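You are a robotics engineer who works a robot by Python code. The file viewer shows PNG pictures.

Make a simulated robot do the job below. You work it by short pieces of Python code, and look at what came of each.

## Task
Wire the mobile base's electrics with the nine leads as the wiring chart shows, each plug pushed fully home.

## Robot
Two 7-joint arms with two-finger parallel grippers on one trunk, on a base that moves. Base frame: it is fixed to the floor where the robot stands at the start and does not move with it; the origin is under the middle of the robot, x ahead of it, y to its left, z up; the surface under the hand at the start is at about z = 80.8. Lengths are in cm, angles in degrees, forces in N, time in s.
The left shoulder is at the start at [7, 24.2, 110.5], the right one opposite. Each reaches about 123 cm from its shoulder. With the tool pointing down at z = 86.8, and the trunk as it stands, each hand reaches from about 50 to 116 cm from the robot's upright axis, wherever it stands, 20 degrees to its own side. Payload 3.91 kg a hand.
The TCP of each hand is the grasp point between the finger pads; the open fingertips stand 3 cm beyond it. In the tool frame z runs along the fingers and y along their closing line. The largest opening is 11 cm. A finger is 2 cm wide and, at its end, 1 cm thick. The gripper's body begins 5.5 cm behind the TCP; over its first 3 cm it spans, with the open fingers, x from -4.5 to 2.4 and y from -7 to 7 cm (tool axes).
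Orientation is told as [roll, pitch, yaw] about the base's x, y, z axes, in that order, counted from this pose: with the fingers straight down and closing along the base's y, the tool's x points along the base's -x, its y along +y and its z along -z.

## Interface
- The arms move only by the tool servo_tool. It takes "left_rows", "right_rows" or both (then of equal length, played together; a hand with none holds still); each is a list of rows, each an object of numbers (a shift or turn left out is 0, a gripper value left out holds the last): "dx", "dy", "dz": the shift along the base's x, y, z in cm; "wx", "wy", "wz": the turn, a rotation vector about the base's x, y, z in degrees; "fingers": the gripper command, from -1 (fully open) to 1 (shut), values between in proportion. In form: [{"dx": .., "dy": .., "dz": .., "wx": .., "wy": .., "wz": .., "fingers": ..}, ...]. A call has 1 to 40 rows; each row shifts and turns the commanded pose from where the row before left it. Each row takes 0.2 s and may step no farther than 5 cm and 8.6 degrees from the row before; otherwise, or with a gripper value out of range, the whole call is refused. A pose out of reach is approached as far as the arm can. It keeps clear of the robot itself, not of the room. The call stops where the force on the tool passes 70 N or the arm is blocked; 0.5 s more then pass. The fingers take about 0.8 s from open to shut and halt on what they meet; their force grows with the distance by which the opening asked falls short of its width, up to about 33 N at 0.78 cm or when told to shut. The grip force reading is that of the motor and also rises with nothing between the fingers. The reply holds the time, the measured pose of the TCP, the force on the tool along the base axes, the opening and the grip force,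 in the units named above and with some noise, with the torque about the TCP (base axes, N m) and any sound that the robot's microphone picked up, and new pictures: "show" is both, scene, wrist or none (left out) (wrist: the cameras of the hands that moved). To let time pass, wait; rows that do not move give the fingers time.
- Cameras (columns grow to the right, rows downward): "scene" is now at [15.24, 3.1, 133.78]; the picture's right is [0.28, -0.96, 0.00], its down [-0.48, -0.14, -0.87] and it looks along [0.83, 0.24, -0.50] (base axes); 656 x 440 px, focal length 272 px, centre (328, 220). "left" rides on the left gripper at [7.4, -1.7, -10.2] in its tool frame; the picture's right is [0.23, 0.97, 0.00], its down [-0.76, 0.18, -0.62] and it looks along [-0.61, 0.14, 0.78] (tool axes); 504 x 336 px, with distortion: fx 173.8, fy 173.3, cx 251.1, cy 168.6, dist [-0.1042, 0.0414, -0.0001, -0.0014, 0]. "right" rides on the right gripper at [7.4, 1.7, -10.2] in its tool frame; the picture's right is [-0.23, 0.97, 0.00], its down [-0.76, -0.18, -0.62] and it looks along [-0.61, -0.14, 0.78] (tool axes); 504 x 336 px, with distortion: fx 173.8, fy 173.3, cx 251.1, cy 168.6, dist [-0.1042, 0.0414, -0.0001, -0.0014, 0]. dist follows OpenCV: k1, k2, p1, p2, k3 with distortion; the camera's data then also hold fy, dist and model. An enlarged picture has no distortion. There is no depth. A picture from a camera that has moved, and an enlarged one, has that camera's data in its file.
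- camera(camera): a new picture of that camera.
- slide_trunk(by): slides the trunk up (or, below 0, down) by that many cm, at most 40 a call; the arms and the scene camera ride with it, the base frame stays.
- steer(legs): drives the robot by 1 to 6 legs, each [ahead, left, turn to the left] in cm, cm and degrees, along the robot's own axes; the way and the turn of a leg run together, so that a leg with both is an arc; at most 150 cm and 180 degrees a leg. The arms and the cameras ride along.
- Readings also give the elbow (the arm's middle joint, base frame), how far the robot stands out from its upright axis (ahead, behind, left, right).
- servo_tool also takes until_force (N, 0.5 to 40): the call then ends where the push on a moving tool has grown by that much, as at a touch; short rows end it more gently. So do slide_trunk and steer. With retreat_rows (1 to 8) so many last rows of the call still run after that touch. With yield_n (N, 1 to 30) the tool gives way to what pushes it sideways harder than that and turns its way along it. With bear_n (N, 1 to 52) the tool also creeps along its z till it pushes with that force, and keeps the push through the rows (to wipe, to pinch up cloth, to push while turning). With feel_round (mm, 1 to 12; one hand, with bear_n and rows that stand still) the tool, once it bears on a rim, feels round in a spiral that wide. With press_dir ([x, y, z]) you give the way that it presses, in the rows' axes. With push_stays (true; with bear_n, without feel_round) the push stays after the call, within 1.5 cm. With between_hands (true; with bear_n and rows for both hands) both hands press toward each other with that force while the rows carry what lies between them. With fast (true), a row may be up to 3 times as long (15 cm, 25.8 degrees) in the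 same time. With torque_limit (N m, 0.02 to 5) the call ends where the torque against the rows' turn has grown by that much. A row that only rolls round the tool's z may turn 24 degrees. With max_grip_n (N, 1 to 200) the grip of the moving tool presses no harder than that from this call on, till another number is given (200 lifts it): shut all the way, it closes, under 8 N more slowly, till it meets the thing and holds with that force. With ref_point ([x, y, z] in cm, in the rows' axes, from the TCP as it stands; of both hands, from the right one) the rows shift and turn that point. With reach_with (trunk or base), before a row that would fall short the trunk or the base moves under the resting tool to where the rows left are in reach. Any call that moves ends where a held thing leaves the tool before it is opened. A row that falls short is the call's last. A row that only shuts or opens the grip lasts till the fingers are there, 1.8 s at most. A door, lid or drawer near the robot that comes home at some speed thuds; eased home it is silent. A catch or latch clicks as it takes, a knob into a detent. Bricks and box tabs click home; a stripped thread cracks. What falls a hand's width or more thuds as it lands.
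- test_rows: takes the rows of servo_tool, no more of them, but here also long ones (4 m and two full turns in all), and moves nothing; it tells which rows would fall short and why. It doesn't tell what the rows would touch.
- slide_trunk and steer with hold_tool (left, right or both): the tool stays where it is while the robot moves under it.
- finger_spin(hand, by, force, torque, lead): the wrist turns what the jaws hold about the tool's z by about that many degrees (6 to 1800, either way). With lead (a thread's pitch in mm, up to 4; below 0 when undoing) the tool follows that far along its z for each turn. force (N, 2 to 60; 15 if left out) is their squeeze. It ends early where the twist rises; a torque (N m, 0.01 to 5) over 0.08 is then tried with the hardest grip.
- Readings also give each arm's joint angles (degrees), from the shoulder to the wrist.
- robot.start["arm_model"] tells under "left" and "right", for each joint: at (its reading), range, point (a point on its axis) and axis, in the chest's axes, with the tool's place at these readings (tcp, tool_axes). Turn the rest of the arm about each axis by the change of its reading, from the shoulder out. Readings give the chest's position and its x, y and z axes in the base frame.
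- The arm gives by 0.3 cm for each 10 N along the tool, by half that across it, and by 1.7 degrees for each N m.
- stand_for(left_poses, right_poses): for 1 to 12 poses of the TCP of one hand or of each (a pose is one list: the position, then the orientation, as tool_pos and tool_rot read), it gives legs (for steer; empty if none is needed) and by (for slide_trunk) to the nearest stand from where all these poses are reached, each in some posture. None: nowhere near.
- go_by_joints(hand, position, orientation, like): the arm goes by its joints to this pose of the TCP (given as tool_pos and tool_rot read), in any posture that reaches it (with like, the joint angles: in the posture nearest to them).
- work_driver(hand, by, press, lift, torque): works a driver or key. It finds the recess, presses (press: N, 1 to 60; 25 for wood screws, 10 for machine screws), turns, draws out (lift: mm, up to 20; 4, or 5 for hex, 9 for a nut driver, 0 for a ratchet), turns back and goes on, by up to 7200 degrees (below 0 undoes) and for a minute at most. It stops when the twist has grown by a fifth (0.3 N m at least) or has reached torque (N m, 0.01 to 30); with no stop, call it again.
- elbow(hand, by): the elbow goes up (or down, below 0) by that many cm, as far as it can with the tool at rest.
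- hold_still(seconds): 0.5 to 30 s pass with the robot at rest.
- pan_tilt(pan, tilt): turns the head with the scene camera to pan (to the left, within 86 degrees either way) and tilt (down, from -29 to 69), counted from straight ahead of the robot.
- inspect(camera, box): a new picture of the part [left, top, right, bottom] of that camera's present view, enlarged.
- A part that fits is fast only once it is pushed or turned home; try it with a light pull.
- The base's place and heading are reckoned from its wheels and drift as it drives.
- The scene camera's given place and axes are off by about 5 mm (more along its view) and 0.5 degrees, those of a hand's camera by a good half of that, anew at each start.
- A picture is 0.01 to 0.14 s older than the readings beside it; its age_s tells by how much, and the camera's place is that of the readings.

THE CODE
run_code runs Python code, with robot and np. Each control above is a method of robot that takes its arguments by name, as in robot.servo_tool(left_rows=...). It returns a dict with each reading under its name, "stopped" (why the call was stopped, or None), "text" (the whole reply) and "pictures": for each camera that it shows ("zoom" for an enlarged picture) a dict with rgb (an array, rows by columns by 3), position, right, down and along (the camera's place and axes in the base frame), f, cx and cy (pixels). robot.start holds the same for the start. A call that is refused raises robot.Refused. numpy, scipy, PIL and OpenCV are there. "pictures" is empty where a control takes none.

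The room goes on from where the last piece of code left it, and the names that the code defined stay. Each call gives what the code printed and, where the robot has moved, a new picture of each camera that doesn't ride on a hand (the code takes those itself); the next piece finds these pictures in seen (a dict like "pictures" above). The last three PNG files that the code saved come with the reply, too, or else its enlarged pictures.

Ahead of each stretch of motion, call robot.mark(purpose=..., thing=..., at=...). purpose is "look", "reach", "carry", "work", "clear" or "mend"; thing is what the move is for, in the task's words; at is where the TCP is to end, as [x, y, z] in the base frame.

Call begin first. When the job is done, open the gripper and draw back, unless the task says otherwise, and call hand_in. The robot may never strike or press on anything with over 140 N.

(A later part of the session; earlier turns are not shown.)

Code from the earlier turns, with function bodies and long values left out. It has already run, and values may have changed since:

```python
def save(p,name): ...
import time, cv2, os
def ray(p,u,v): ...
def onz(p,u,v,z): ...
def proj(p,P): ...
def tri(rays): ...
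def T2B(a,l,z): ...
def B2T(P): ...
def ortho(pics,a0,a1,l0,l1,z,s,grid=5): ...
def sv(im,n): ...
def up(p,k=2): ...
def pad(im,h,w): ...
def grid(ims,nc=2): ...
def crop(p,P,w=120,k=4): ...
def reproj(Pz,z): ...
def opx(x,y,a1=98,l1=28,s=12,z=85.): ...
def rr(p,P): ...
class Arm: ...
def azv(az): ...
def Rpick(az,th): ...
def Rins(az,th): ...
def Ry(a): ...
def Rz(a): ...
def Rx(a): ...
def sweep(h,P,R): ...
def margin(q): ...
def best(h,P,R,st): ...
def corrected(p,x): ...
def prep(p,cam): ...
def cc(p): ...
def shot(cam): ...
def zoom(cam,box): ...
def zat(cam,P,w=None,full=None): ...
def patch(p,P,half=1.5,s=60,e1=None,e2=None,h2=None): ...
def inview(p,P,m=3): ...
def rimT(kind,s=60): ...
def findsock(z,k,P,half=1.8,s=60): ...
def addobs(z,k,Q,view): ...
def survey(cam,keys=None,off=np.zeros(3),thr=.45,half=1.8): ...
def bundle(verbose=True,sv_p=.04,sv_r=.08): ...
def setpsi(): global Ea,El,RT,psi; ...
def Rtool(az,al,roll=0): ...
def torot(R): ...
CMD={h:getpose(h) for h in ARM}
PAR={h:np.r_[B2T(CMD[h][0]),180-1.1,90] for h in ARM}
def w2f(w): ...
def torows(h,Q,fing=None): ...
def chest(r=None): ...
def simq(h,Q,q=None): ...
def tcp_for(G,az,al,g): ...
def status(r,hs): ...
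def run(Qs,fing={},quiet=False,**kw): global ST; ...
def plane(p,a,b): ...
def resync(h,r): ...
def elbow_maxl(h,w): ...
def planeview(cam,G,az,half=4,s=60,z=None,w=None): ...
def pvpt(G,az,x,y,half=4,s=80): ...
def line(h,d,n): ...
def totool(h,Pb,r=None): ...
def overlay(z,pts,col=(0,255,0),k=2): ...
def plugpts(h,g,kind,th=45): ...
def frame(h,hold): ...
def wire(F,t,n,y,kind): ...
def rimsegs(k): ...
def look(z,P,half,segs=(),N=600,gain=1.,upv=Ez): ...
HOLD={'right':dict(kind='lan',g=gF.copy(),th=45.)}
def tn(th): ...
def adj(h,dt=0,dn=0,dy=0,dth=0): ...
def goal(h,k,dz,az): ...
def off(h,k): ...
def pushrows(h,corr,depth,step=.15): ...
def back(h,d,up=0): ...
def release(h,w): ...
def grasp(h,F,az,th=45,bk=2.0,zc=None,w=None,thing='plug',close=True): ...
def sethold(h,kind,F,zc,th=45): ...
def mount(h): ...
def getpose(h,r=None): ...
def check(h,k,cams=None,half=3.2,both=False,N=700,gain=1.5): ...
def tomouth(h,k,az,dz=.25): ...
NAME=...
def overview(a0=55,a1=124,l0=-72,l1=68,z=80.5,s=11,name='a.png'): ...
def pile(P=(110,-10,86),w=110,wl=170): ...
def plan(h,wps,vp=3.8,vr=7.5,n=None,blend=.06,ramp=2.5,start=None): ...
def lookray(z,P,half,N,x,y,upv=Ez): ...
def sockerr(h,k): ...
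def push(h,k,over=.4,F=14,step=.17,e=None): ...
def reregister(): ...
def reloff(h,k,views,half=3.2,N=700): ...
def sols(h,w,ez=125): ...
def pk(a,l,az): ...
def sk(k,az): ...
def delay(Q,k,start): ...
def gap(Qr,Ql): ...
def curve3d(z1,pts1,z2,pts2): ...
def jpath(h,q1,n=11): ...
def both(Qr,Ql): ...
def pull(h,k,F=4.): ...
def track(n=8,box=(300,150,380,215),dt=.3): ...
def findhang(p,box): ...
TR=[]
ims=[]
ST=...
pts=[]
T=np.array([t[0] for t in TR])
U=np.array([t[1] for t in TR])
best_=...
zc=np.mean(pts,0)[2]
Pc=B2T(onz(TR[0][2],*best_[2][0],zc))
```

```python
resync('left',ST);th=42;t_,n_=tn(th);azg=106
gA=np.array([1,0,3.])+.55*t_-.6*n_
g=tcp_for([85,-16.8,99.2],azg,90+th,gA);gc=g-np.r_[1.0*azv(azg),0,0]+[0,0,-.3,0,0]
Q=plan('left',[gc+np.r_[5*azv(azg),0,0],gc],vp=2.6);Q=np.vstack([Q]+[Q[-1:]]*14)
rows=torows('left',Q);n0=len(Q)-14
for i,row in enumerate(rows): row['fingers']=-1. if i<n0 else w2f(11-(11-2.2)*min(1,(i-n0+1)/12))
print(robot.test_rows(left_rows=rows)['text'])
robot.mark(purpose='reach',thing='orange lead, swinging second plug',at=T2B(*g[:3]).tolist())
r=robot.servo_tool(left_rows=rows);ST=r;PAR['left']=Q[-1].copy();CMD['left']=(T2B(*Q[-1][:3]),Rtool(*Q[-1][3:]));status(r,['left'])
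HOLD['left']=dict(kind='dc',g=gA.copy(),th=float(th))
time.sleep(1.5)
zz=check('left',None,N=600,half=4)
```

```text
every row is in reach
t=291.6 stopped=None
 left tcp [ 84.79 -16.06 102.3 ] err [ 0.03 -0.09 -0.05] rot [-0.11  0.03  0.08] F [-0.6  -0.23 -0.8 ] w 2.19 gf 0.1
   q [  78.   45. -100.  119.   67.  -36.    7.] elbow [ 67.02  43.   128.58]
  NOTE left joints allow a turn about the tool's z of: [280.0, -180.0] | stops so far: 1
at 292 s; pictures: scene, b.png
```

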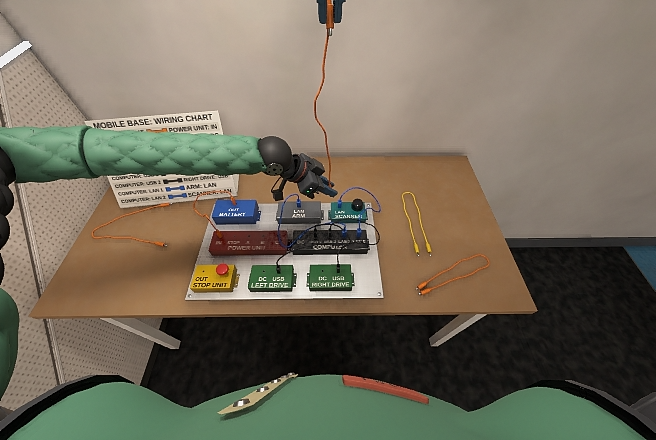

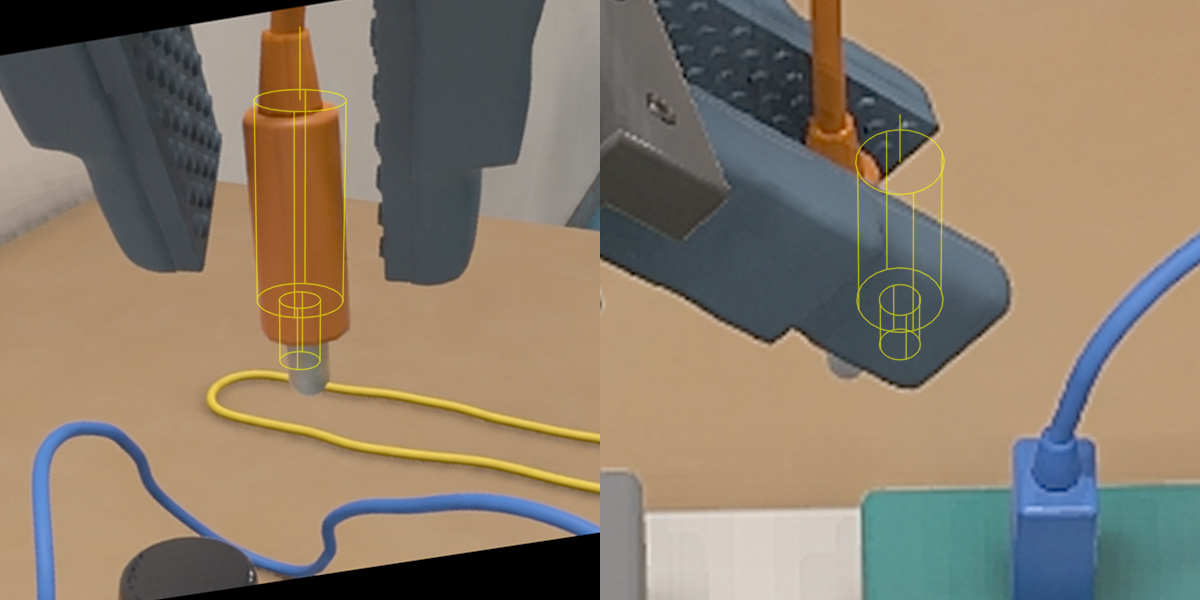

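```python
zz=check('left',None,both=True,half=4)
```

```text
at 292 s; pictures: b.png
```

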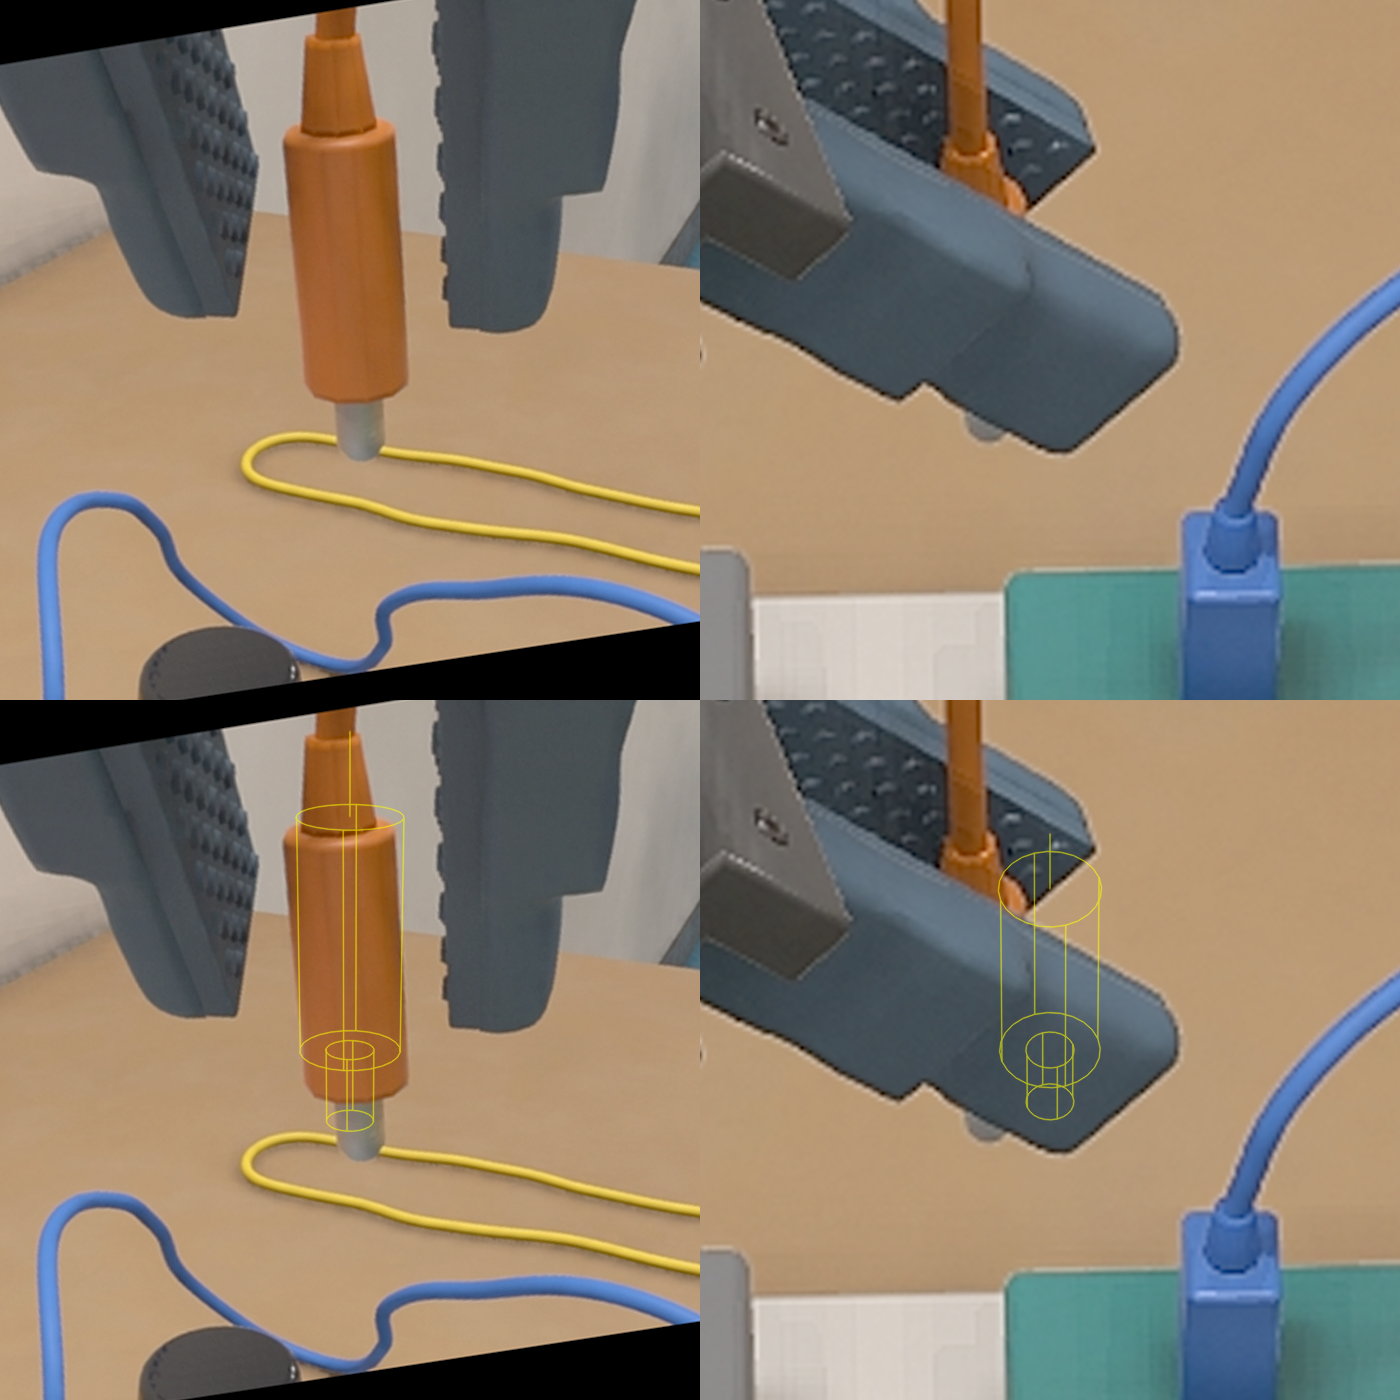

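```python
d=0.8*azv(106)
robot.mark(purpose='reach',thing='orange lead, second plug',at=T2B(*(PAR['left'][:3]+d)).tolist())
r=run(dict(left=line('left',d,2)),quiet=True)
r=run(dict(left=line('left',[0,0,0],1)),fing=dict(left=0))
zz=check('left',None,both=True,half=4)
```

```text
t=293.1 stopped=None
 left tcp [ 84.62 -15.22 102.37] err [ 0.08 -0.02  0.02] rot [-0.13  0.12  0.13] F [ 0.61 -0.4  -0.7 ] w 1.04 gf 33.3
   q [  78.   46. -101.  120.   68.  -36.    6.] elbow [ 66.59  43.67 128.6 ]
  NOTE left joints allow a turn about the tool's z of: [280.0, -180.0] | stops so far: 1
at 293 s; pictures: scene, b.png
```

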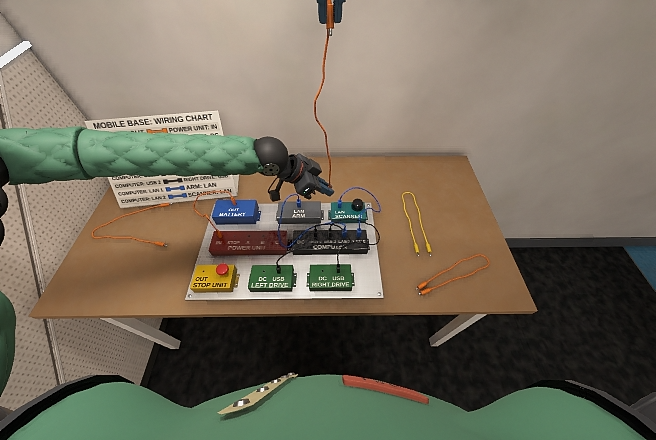

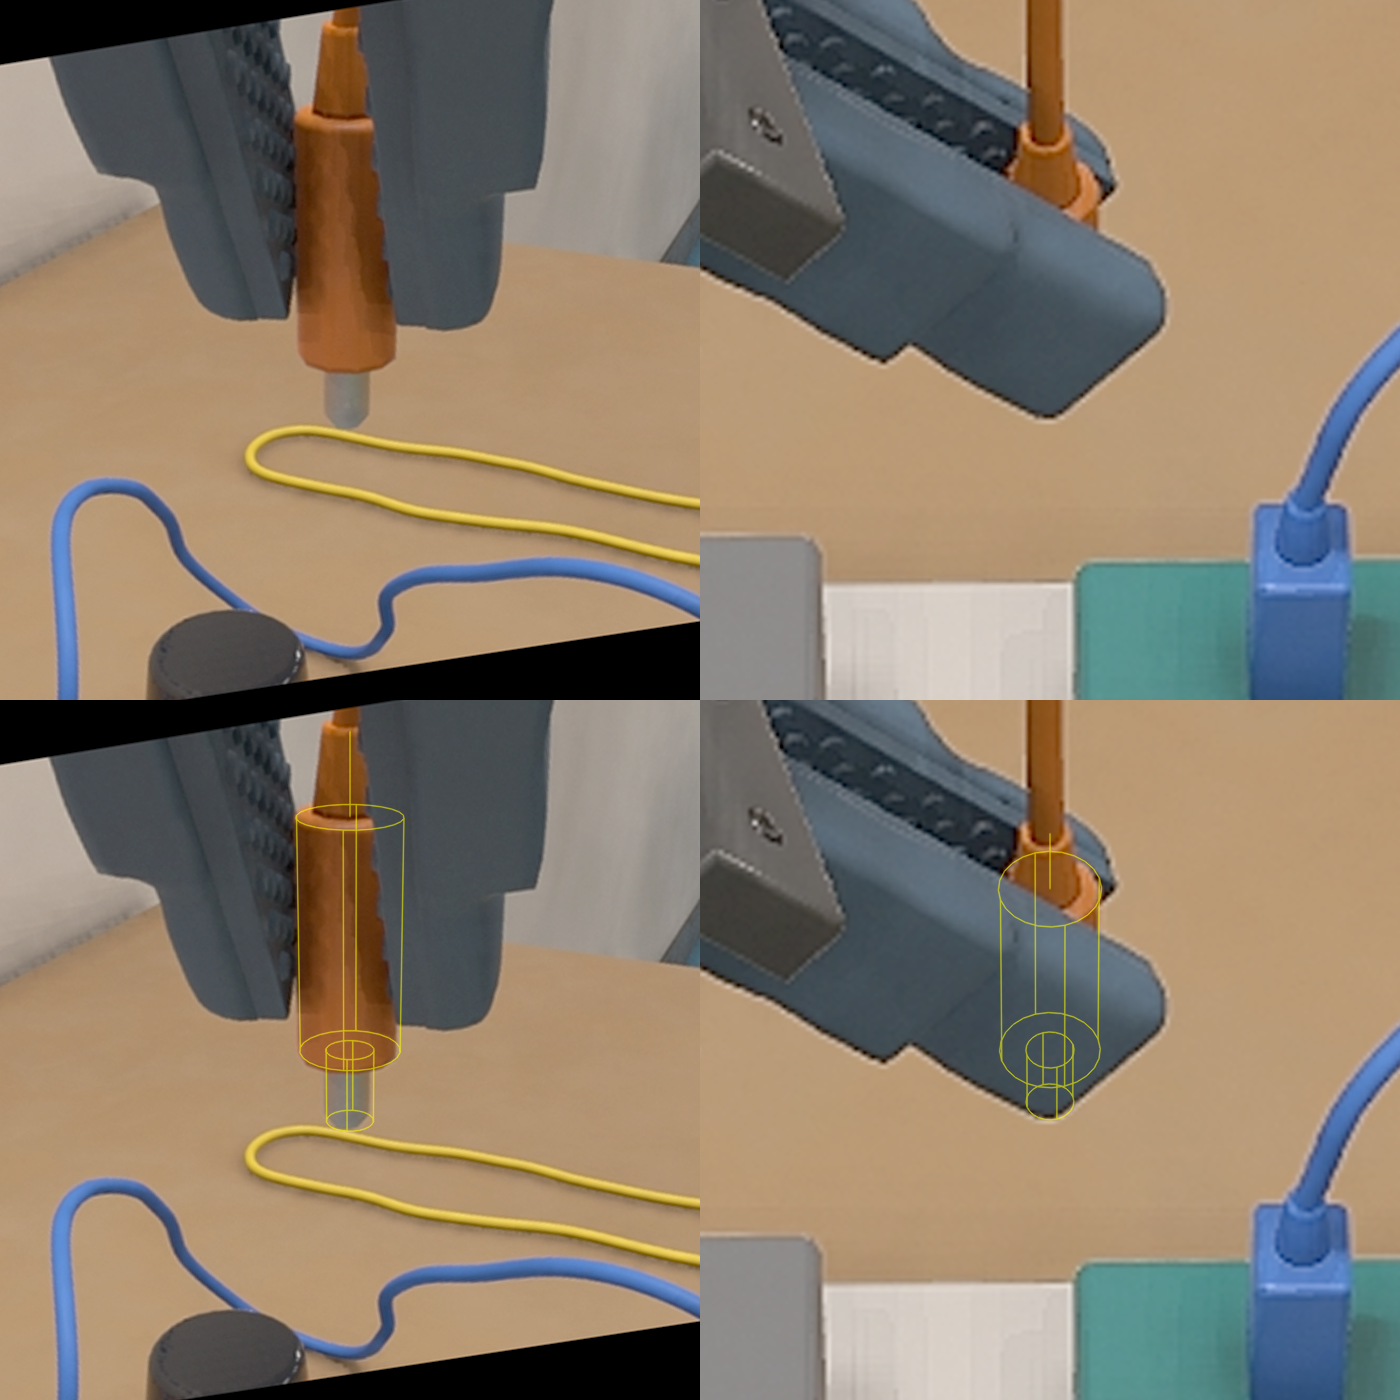

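```python
z=zoom('scene',[200,170,400,304]);sv(up(z,1) if False else z['rgb'],'a.png');print(z['rgb'].shape)
z2=zoom('scene',[250,195,360,269]);sv(z2['rgb'],'c.png')
p=shot('left');sv(up(p,2),'b.png')
print(B2T(z['position']))
```

```text
(440, 656, 3)
[ 32.89 -16.26 157.99]
at 293 s; pictures: a.png, c.png, b.png
```

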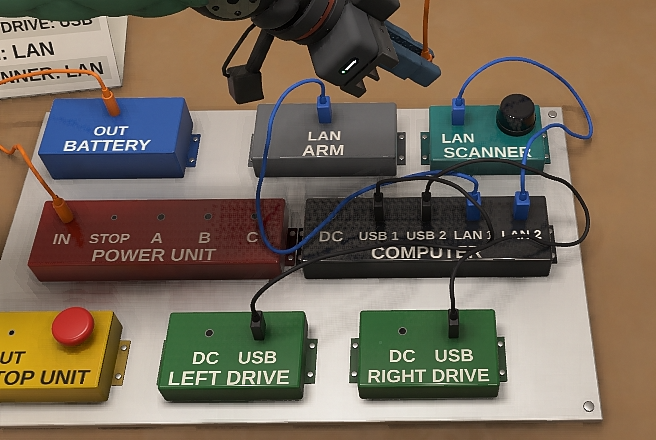

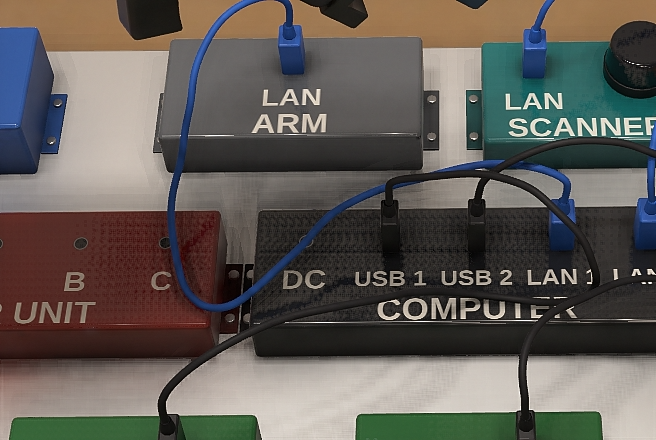

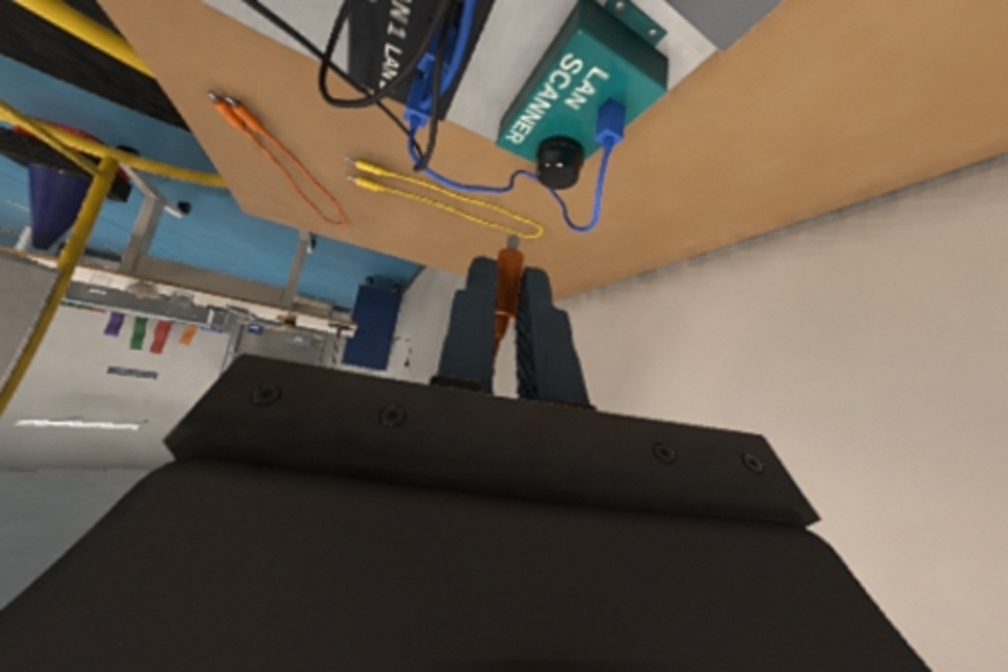

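```python
adj('left',dy=0.0)
gL=goal('left','CDC',1.7,102);print(gL)
Ql=plan('left',[gL+[1.2,0,8,0,0],gL+[.8,0,2.5,0,0],gL],vp=1.6,n=16)
wR=np.array([65,-25,105,188,130.])
Qr=plan('right',[[74,-23,128,187,120],wR],n=16)
print(both(Qr,Ql))
print(simq('right',Qr)[-1] if True else '')
print([round(float(np.linalg.norm(a[:3]-b[:3])),1) for a,b in zip(Qr,Ql)])
```

```text
[ 79.88  -5.96  89.49 102.   132.  ]
16 gap 22.0 elbow 50.0 right hand would fall short: row 10, 11, 12, 13, 14, 15 (row 10: joint 4 at its end (1 is at the shoulder); short by 3.2 cm and 1.0 degrees; the last pose is in reach with the trunk moved by 10.0 cm; with reach_with the robot looks for a place from which the rows are in reach)
False
[   8.37   17.31  -40.93  142.     -5.6  -110.49   34.24    5.11   35.94  -54.57   86.13]
[43.6, 42.3, 40.3, 38.4, 36.7, 35.3, 34.0, 32.9, 32.0, 31.2, 30.5, 29.9, 29.5, 29.0, 28.8, 28.7]
at 293 s; pictures: scene
```

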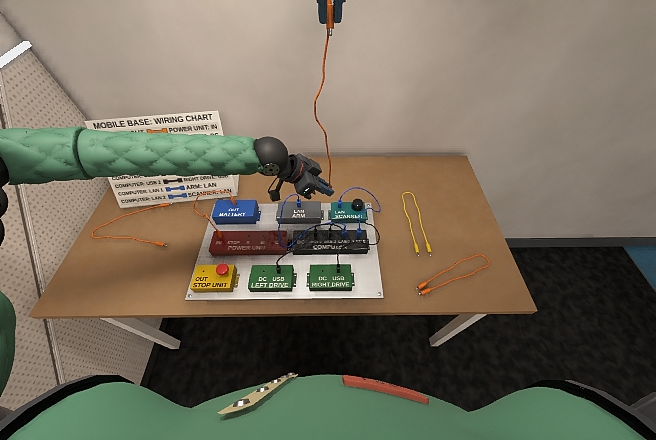

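```python
for wR in ([69,-27,103,195,120.],[70,-26,102,200,122.],[68,-24,101,195,118.],[72,-28,103,200,125.]):
    wR=np.array(wR,float)
    Qr=plan('right',[[77,-24,128,190,114],wR],n=16)
    print(wR,both(Qr,Ql),simq('right',Qr)[-1].round(0))
gC=goal('right','C',1.7,162);print(gC)
Q2=plan('right',[[74,-8,103,175,130],gC+[-1,2,9,0,0],gC],start=wR);print(simq('right',np.vstack([Qr,Q2]))[::3].round(0))
```

```text
16 gap 24.0 elbow 50.0 every row is in reach
[ 69. -27. 103. 195. 120.] True [  92.   42. -121.  142.   36.  -72.   97.    1.   67.  -76.  137.]
16 gap 23.0 elbow 50.0 every row is in reach
[ 70. -26. 102. 200. 122.] True [ 105.   33. -137.  142.   29.  -62.  109.    0.   71.  -69.  147.]
16 gap 22.0 elbow 50.0 every row is in reach
[ 68. -24. 101. 195. 118.] True [ 104.   27. -137.  141.   34.  -65.  116.    0.   74.  -64.  147.]
16 gap 25.0 elbow 50.0 every row is in reach
[ 72. -28. 103. 200. 125.] True [ 106.   37. -138.  141.   25.  -60.  107.    0.   69.  -72.  147.]
[ 78.15   0.5   89.35 162.   135.  ]
[[ 140.   29. -113.  121.  110.  -69.   77.    0.   58.  -64.  174.]
 [ 137.   32. -118.  128.  100.  -63.   81.    0.   59.  -67.  171.]
 [ 133.   34. -125.  135.   84.  -58.   88.    0.   61.  -69.  168.]
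 [ 125.   34. -131.  140.   62.  -56.   98.    0.   64.  -70.  162.]
 [ 114.   36. -136.  142.   39.  -59.  105.    0.   68.  -71.  153.]
 [ 106.   37. -138.  141.   25.  -60.  107.    0.   69.  -72.  147.]
 [ 102.   28. -131.  139.   30.  -71.  116.    0.   74.  -64.  145.]
 [  96.   14. -122.  130.   40.  -85.  128.    0.   79.  -51.  141.]
 [  90.    1. -119.  116.   45.  -95.  136.    0.   80.  -40.  136.]
 [  84.   -3. -122.  106.   42.  -94.  139.    0.   79.  -36.  130.]]
at 293 s; pictures: scene
```

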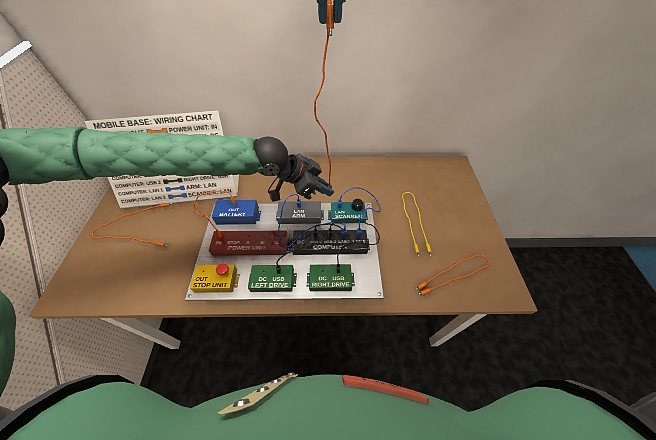

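```python
wR=np.array([71,-23,102,192,119.])
Qr=plan('right',[[77,-21,126,188,113],wR],n=16)
if both(Qr,Ql):
    robot.mark(purpose='carry',thing='orange lead to COMPUTER DC',at=T2B(*gL[:3]).tolist())
    r=run(dict(left=Ql,right=Qr))
    zz=check('left','CDC',cams=('left','right','scene'),both=True,N=560)
```

```text
16 gap 21.0 elbow 50.0 every row is in reach
t=297.1 stopped=None
 left tcp [80.09 -6.01 89.52] err [ 0.21 -0.05  0.03] rot [-0.12 -0.2   0.12] F [-0.42  0.66  0.3 ] w 1.04 gf 33.1
   q [  70.   53. -108.  118.   68.  -25.  -10.] elbow [ 59.9   48.67 124.68]
 right tcp [ 70.93 -23.07 102.04] err [-0.07 -0.07  0.04] rot [-0.45  0.26 -0.06] F [-0.1   0.35  0.  ] w 1.03 gf 33.3
   q [  98.   32. -128.  140.   37.  -71.  109.] elbow [ 72.06 -67.88 142.83]
  NOTE left joints allow a turn about the tool's z of: [270.0, -200.0] | right joints allow a turn about the tool's z of: [170.0, -300.0] | stops so far: 1
front - socket [ 0.23 -0.06  1.74] axis [  0.2   -0.12 -57.3 ] y [56.02 12.03  0.17]
at 298 s; pictures: scene, b.png
```

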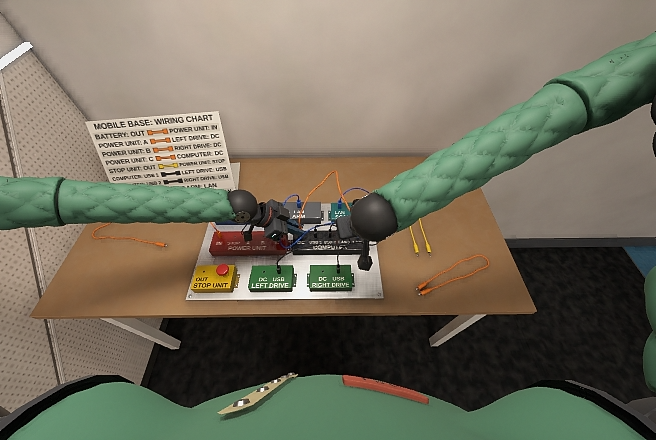

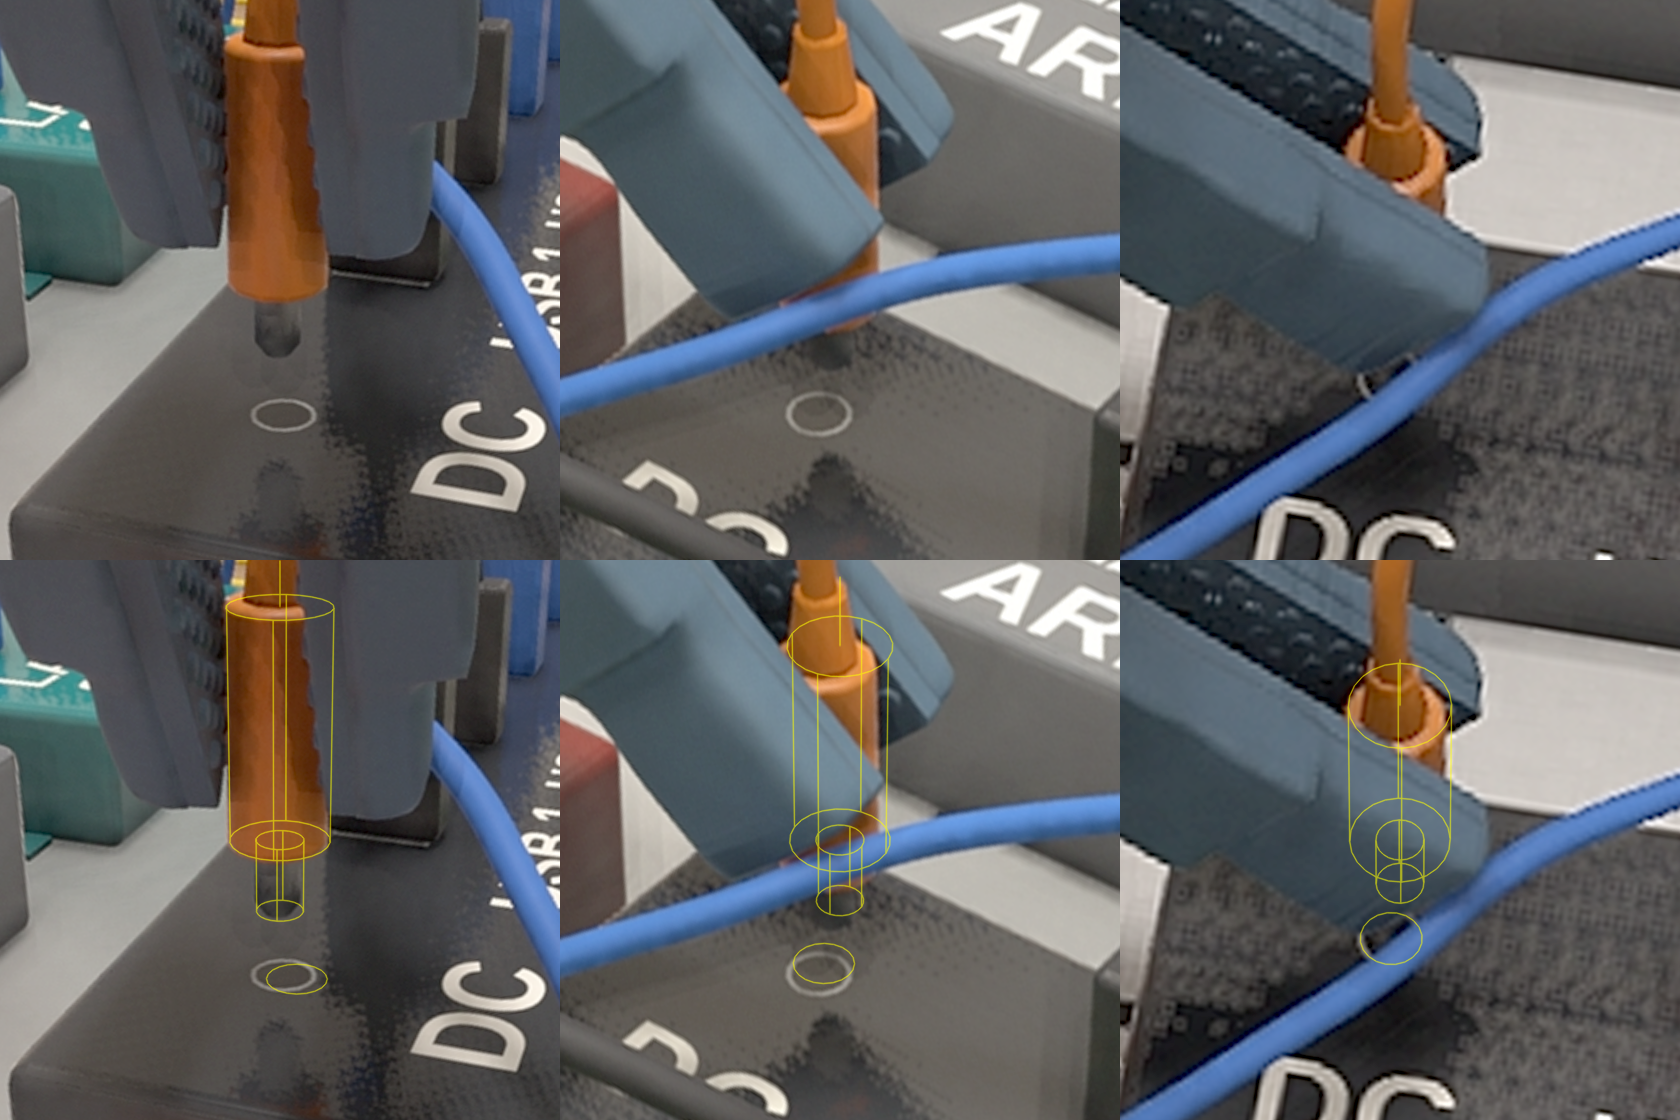

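```python
o=reloff('left','CDC',[(zz[0],277.5,283.5),(zz[1],268.5,259)],N=560);print(o)
r=push('left','CDC',e=np.r_[off('left','CDC')[:2]-o,0])
print([l for l in r['text'].split('\n') if 'heard' in l])
zz=check('left','CDC',cams=('left','right'),both=False,N=700)
```

```text
[ 0.09 -0.07]
offset [ 0.09 -0.07  1.74]
t=300.4 stopped=None
 left tcp [79.94 -6.01 87.77] err [ 0.16 -0.11  0.42] rot [-0.25 -0.2   0.01] F [-2.63  2.62 10.9 ] w 1.04 gf 33.0
   q [  69.   53. -108.  116.   68.  -24.  -11.] elbow [ 60.39  48.57 124.07]
  NOTE left joints allow a turn about the tool's z of: [270.0, -200.0] | heard: snap | stops so far: 1
after push [ 0.08 -0.06 -0.01]
['heard: snap']
front - socket [ 0.08 -0.06 -0.01] axis [  0.2   -0.25 -57.3 ] y [56.05 11.92  0.14]
at 300 s; pictures: scene, b.png
```

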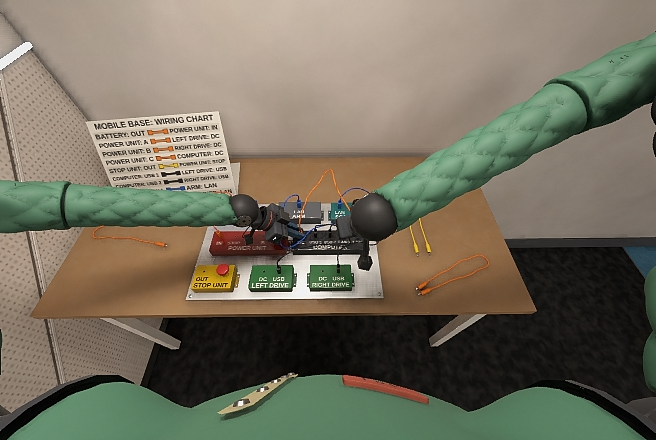

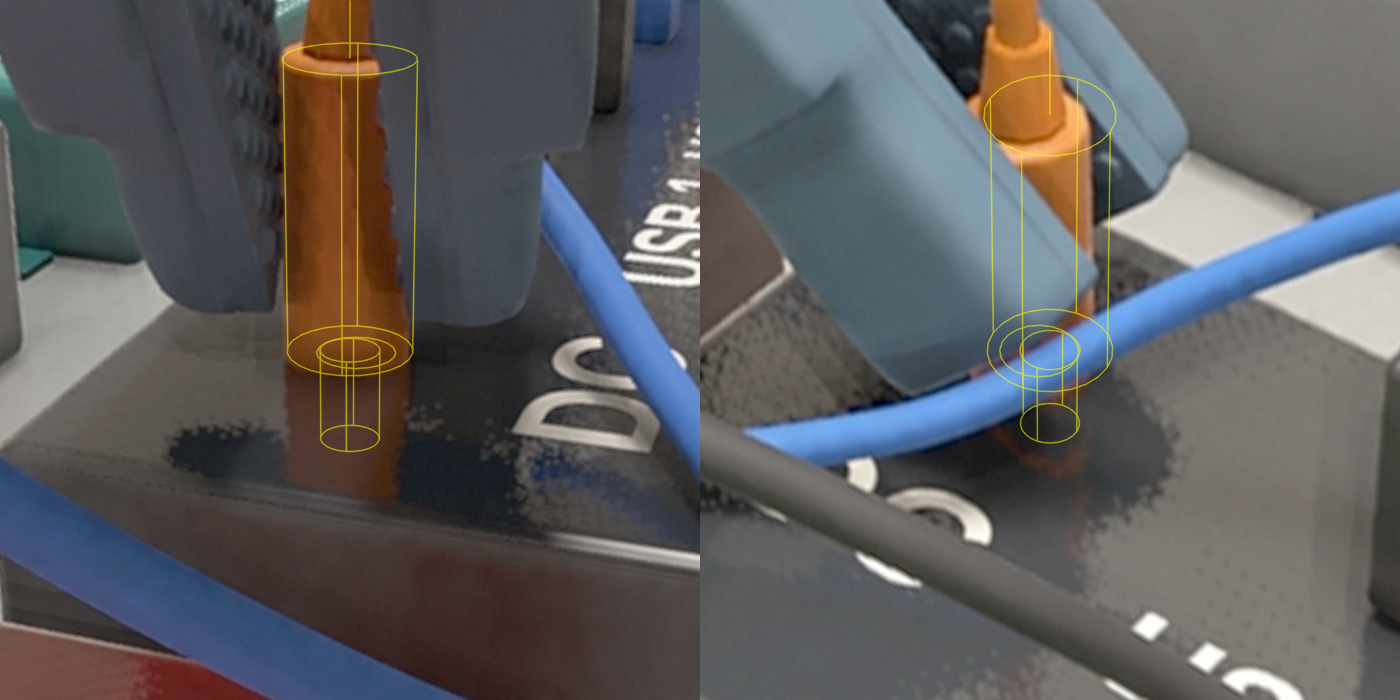

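```python
r=pull('left','CDC')
gC=goal('right','C',1.7,163);print(gC)
for wL in ([83,17,101,90,122.],[82,17,101,100,122.],[83,15,102,88,118.]):
    Ql=plan('left',[back('left',4,1.5),[81,3,98,98,128],wL]);print(wL,len(Ql),max(elbow_maxl('left',w) for w in Ql),simq('left',Ql)[-1].round(0))
z=zoom('scene',[250,150,400,251]);sv(z['rgb'],'a.png')
sv(up(shot('right'),2),'c.png')
```

```text
pull force [ 1.53 -0.8  -0.1 ] off [ 0.17 -0.09  0.05] []
[ 78.13   0.46  89.35 163.   135.  ]
[83, 17, 101, 90, 122.0] 10 57.89930066521286 [  84.   72. -107.  114.  108.  -50.  -60.    0.   48.   58.  135.]
[82, 17, 101, 100, 122.0] 10 58.6264123390089 [  85.   74. -109.  117.  102.  -45.  -47.    0.   46.   58.  135.]
[83, 15, 102, 88, 118.0] 10 57.15347043457946 [  86.   70. -108.  116.  103.  -52.  -55.    0.   50.   57.  136.]
at 302 s; pictures: scene, a.png, c.png
```

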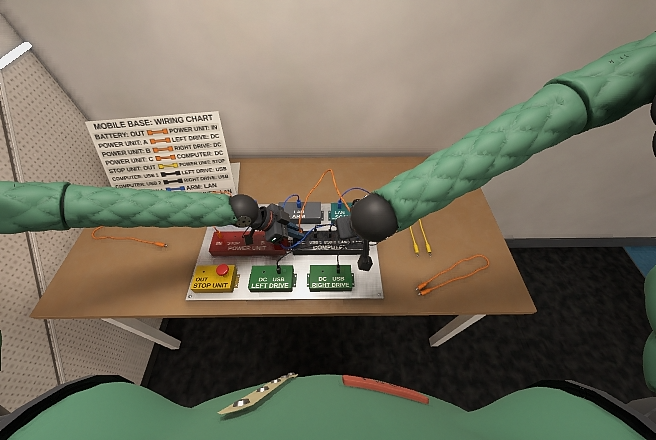

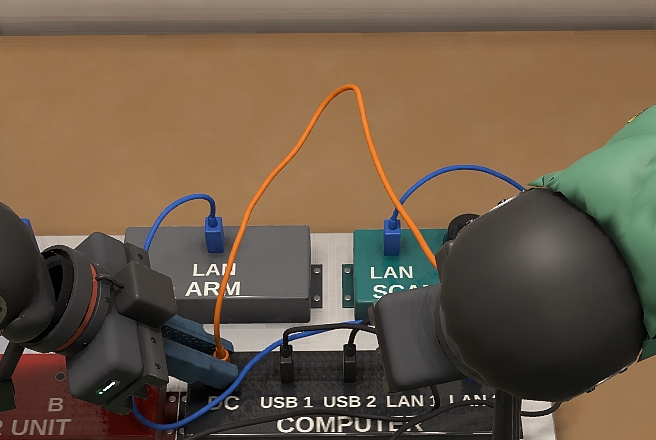

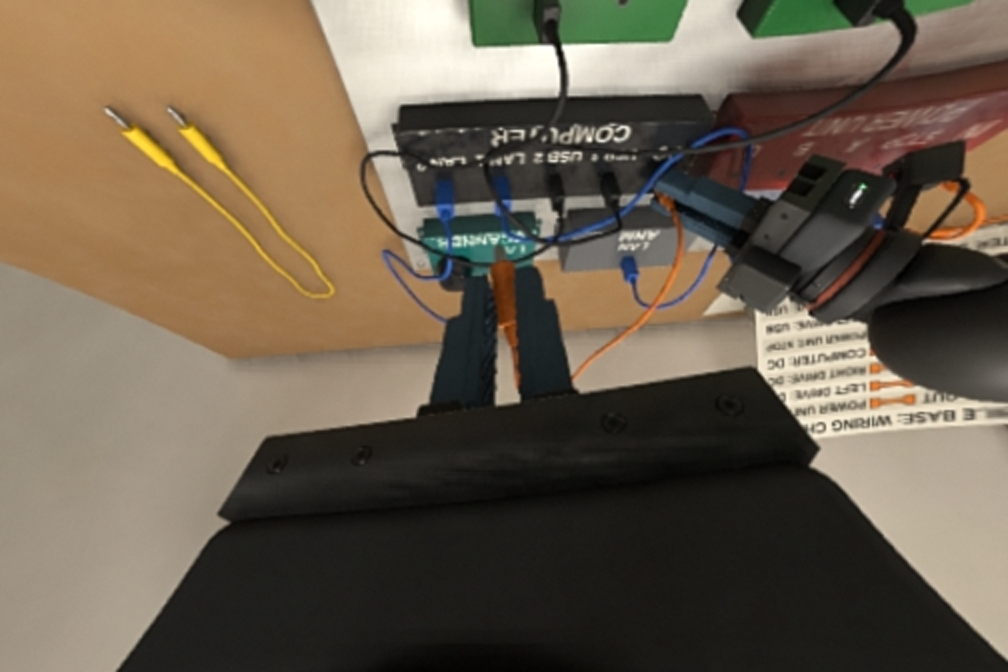

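```python
def pull2(h,k,d=.1):
    r=run({h:np.vstack([line(h,[0,0,d],1)]*3)},quiet=True);print('pull force',B2T(r[h+'_force']),'off',off(h,k),[l for l in r['text'].split('\n') if 'heard' in l]);return r
r=pull2('left','CDC',.12)
```

```text
pull force [ 2.51 -0.7  -1.2 ] off [ 0.02 -0.06 -0.02] []
at 302 s; pictures: scene
```

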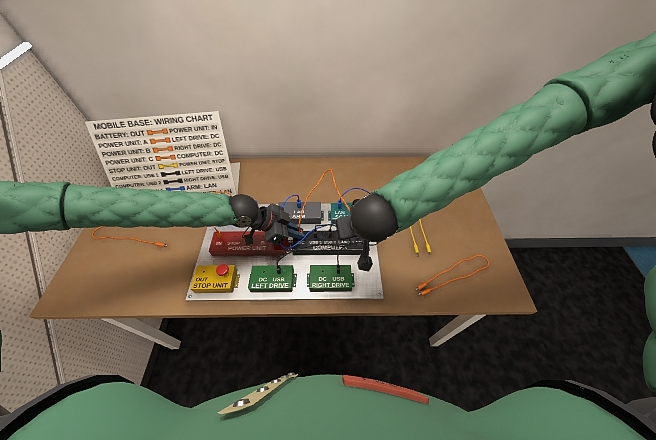

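```python
print(PAR['left'],[B2T(getpose('left',robot.camera(camera='left'))[0]) if False else 0])
print(ST['text'][:900])
zz=check('left','CDC',cams=('left','right'),both=True,half=2,N=600)
```

```text
[ 79.75  -5.86  88.03 102.   132.  ] [0]
clock: 302.3
left_tool_pos: [77.98, 18.52, 87.75]
left_tool_rot: [0.4, -42.0, -60.5]
left_force: [2.6, 0.1, -1.2]
left_mean force: [2.05, -0.45, -0.41]
left_ft_torque: [0.1, -0.01, 0.03]
left_gripper_width: 1.04
left_gripper_force: 33.3
left_joint angles: [68.8, 52.8, -107.5, 116.5, 67.3, -24.6, -9.9]
left_elbow: [42.49, 64.36, 123.83]
right_tool_pos: [74.63, -0.32, 102.1]
right_tool_rot: [-0.4, -28.5, 30.0]
right_force: [0.4, -0.2, 0.0]
right_mean force: [-0.2, 0.0, -0.27]
right_ft_torque: [-0.01, -0.01, 0.01]
right_gripper_width: 1.03
right_gripper_force: 33.1
right_joint angles: [98.3, 32.4, -127.5, 139.6, 37.4, -70.8, 109.0]
right_elbow: [89.29, -42.76, 142.83]
left joints allow a turn about the tool's z of: [270.0, -200.0]
trunk travel left (down, up): [-82.2, 11.8]
robot x, y, heading: [22.91, -9.48, 16.2]
stands out: [65.7, 27.0, 74.2, 60.0]
chest position: [24.28, -9.0, 137.91]
c
front - socket [ 0.02 -0.06 -0.02] axis [  0.33   0.04 -57.3 ] y [56.   12.14  0.33]
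at 302 s; pictures: b.png
```

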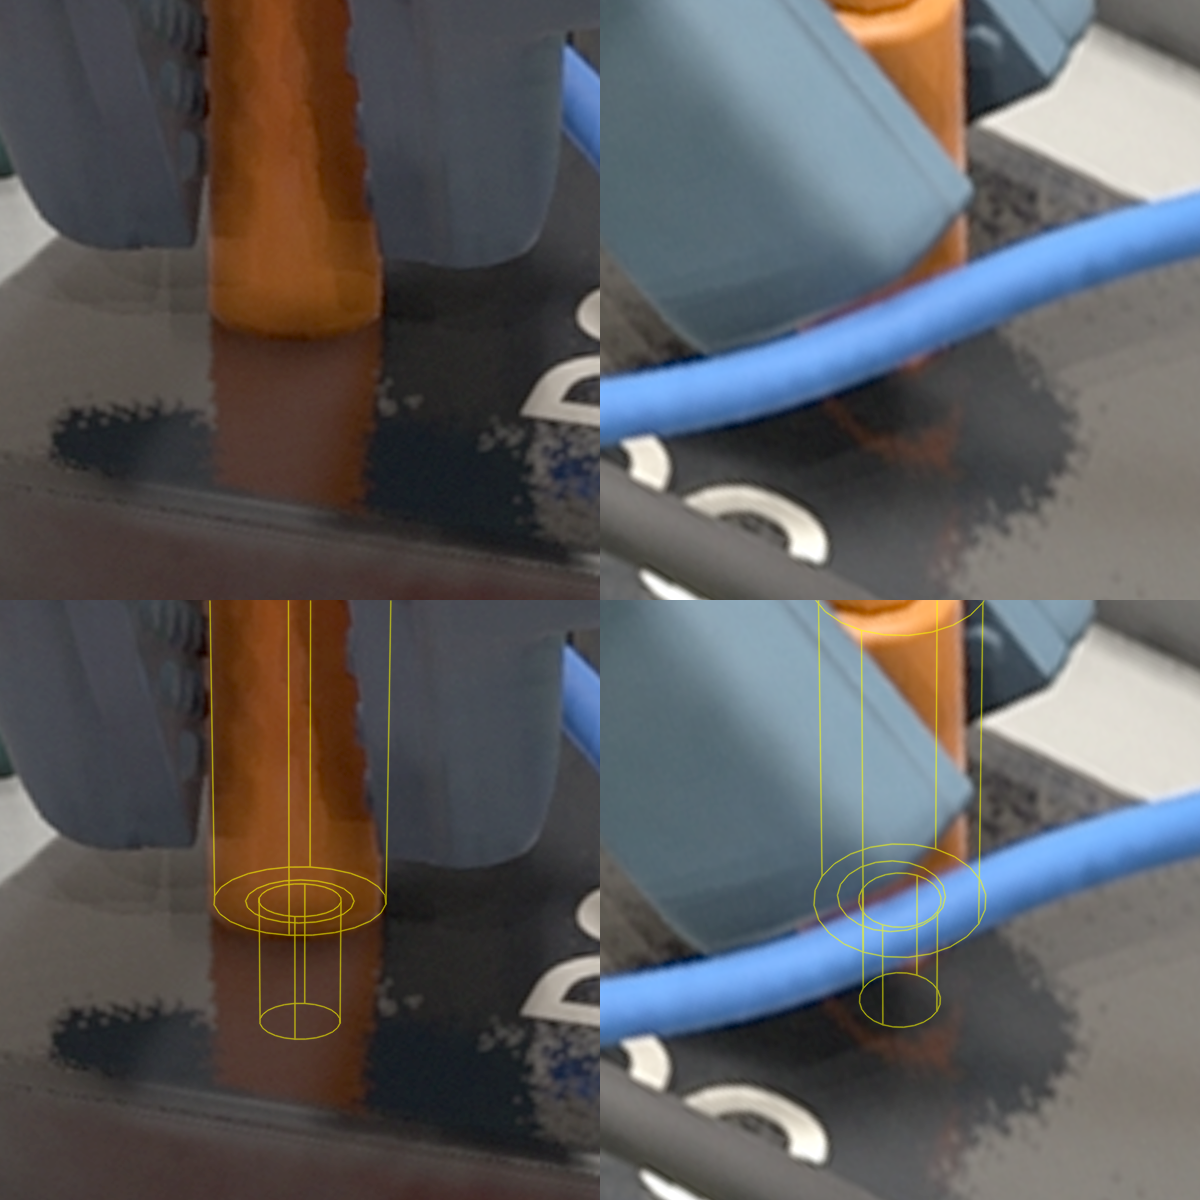

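```python
r=pull2('left','CDC',.14);print(B2T(r['left_mean force']))
zz=check('left','CDC',cams=('left',),both=True,half=2,N=500)
```

```text
pull force [ 1.62 -0.52 -1.5 ] off [0.15 0.01 0.08] []
[ 0.83  0.13 -1.96]
front - socket [0.15 0.01 0.08] axis [  0.21   0.2  -57.3 ] y [56.01 12.1   0.24]
at 303 s; pictures: scene, b.png
```

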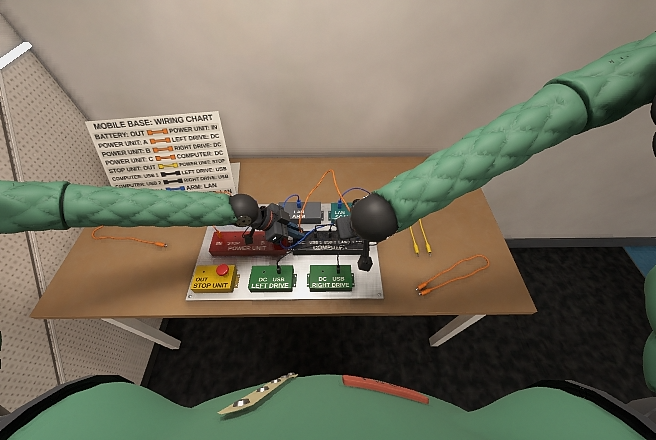

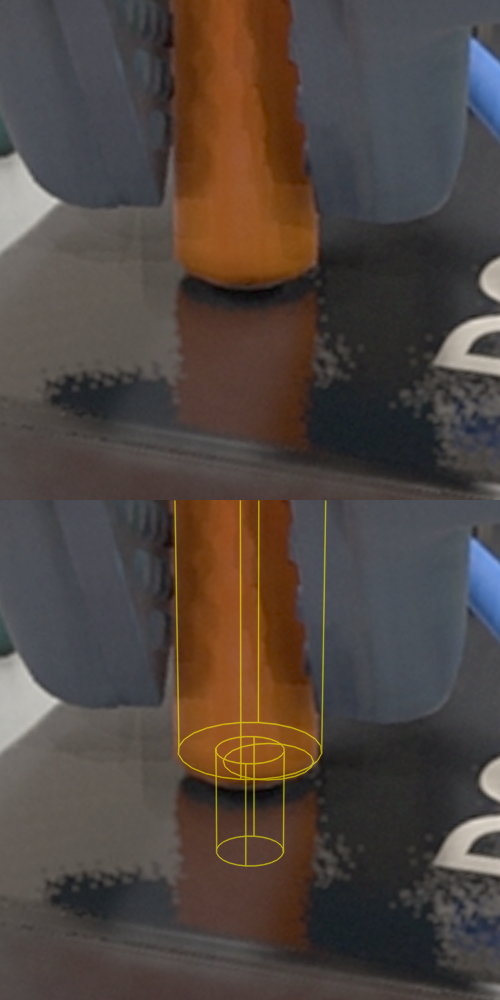

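```python
robot.mark(purpose='work',thing=NAME['CDC'],at=T2B(*(PAR['left'][:3]+[0,0,-.6])).tolist())
r=run(dict(left=line('left',[0,0,-.72],3)))
robot.mark(purpose='clear',thing=NAME['CDC'],at=T2B(83,17,101).tolist())
r=run(dict(left=line('left',[0,0,.2],1)),fing=dict(left=2.4))
zz=check('left','CDC',cams=('left',),both=True,half=2,N=500)
```

```text
t=303.9 stopped=None
 left tcp [79.82 -6.   87.7 ] err [ 0.07 -0.14  0.26] rot [-0.22 -0.39  0.26] F [0.5  2.57 8.  ] w 1.04 gf 32.9
   q [  69.   53. -108.  116.   68.  -24.  -10.] elbow [ 59.94  48.56 124.02]
  NOTE left joints allow a turn about the tool's z of: [270.0, -200.0] | stops so far: 1
t=304.6 stopped=None
 left tcp [79.88 -6.   87.66] err [ 0.13 -0.14  0.01] rot [ 0.05 -0.26  0.17] F [-0.12 -0.38  0.4 ] w 2.43 gf 0.0
   q [  68.   53. -107.  116.   67.  -25.  -10.] elbow [ 60.36  48.35 124.27]
  NOTE left joints allow a turn about the tool's z of: [270.0, -200.0] | stops so far: 1
front - socket [ 0.03 -0.04 -0.13] axis [  0.26   0.05 -57.3 ] y [56.01 12.08  0.27]
at 305 s; pictures: scene, b.png
```

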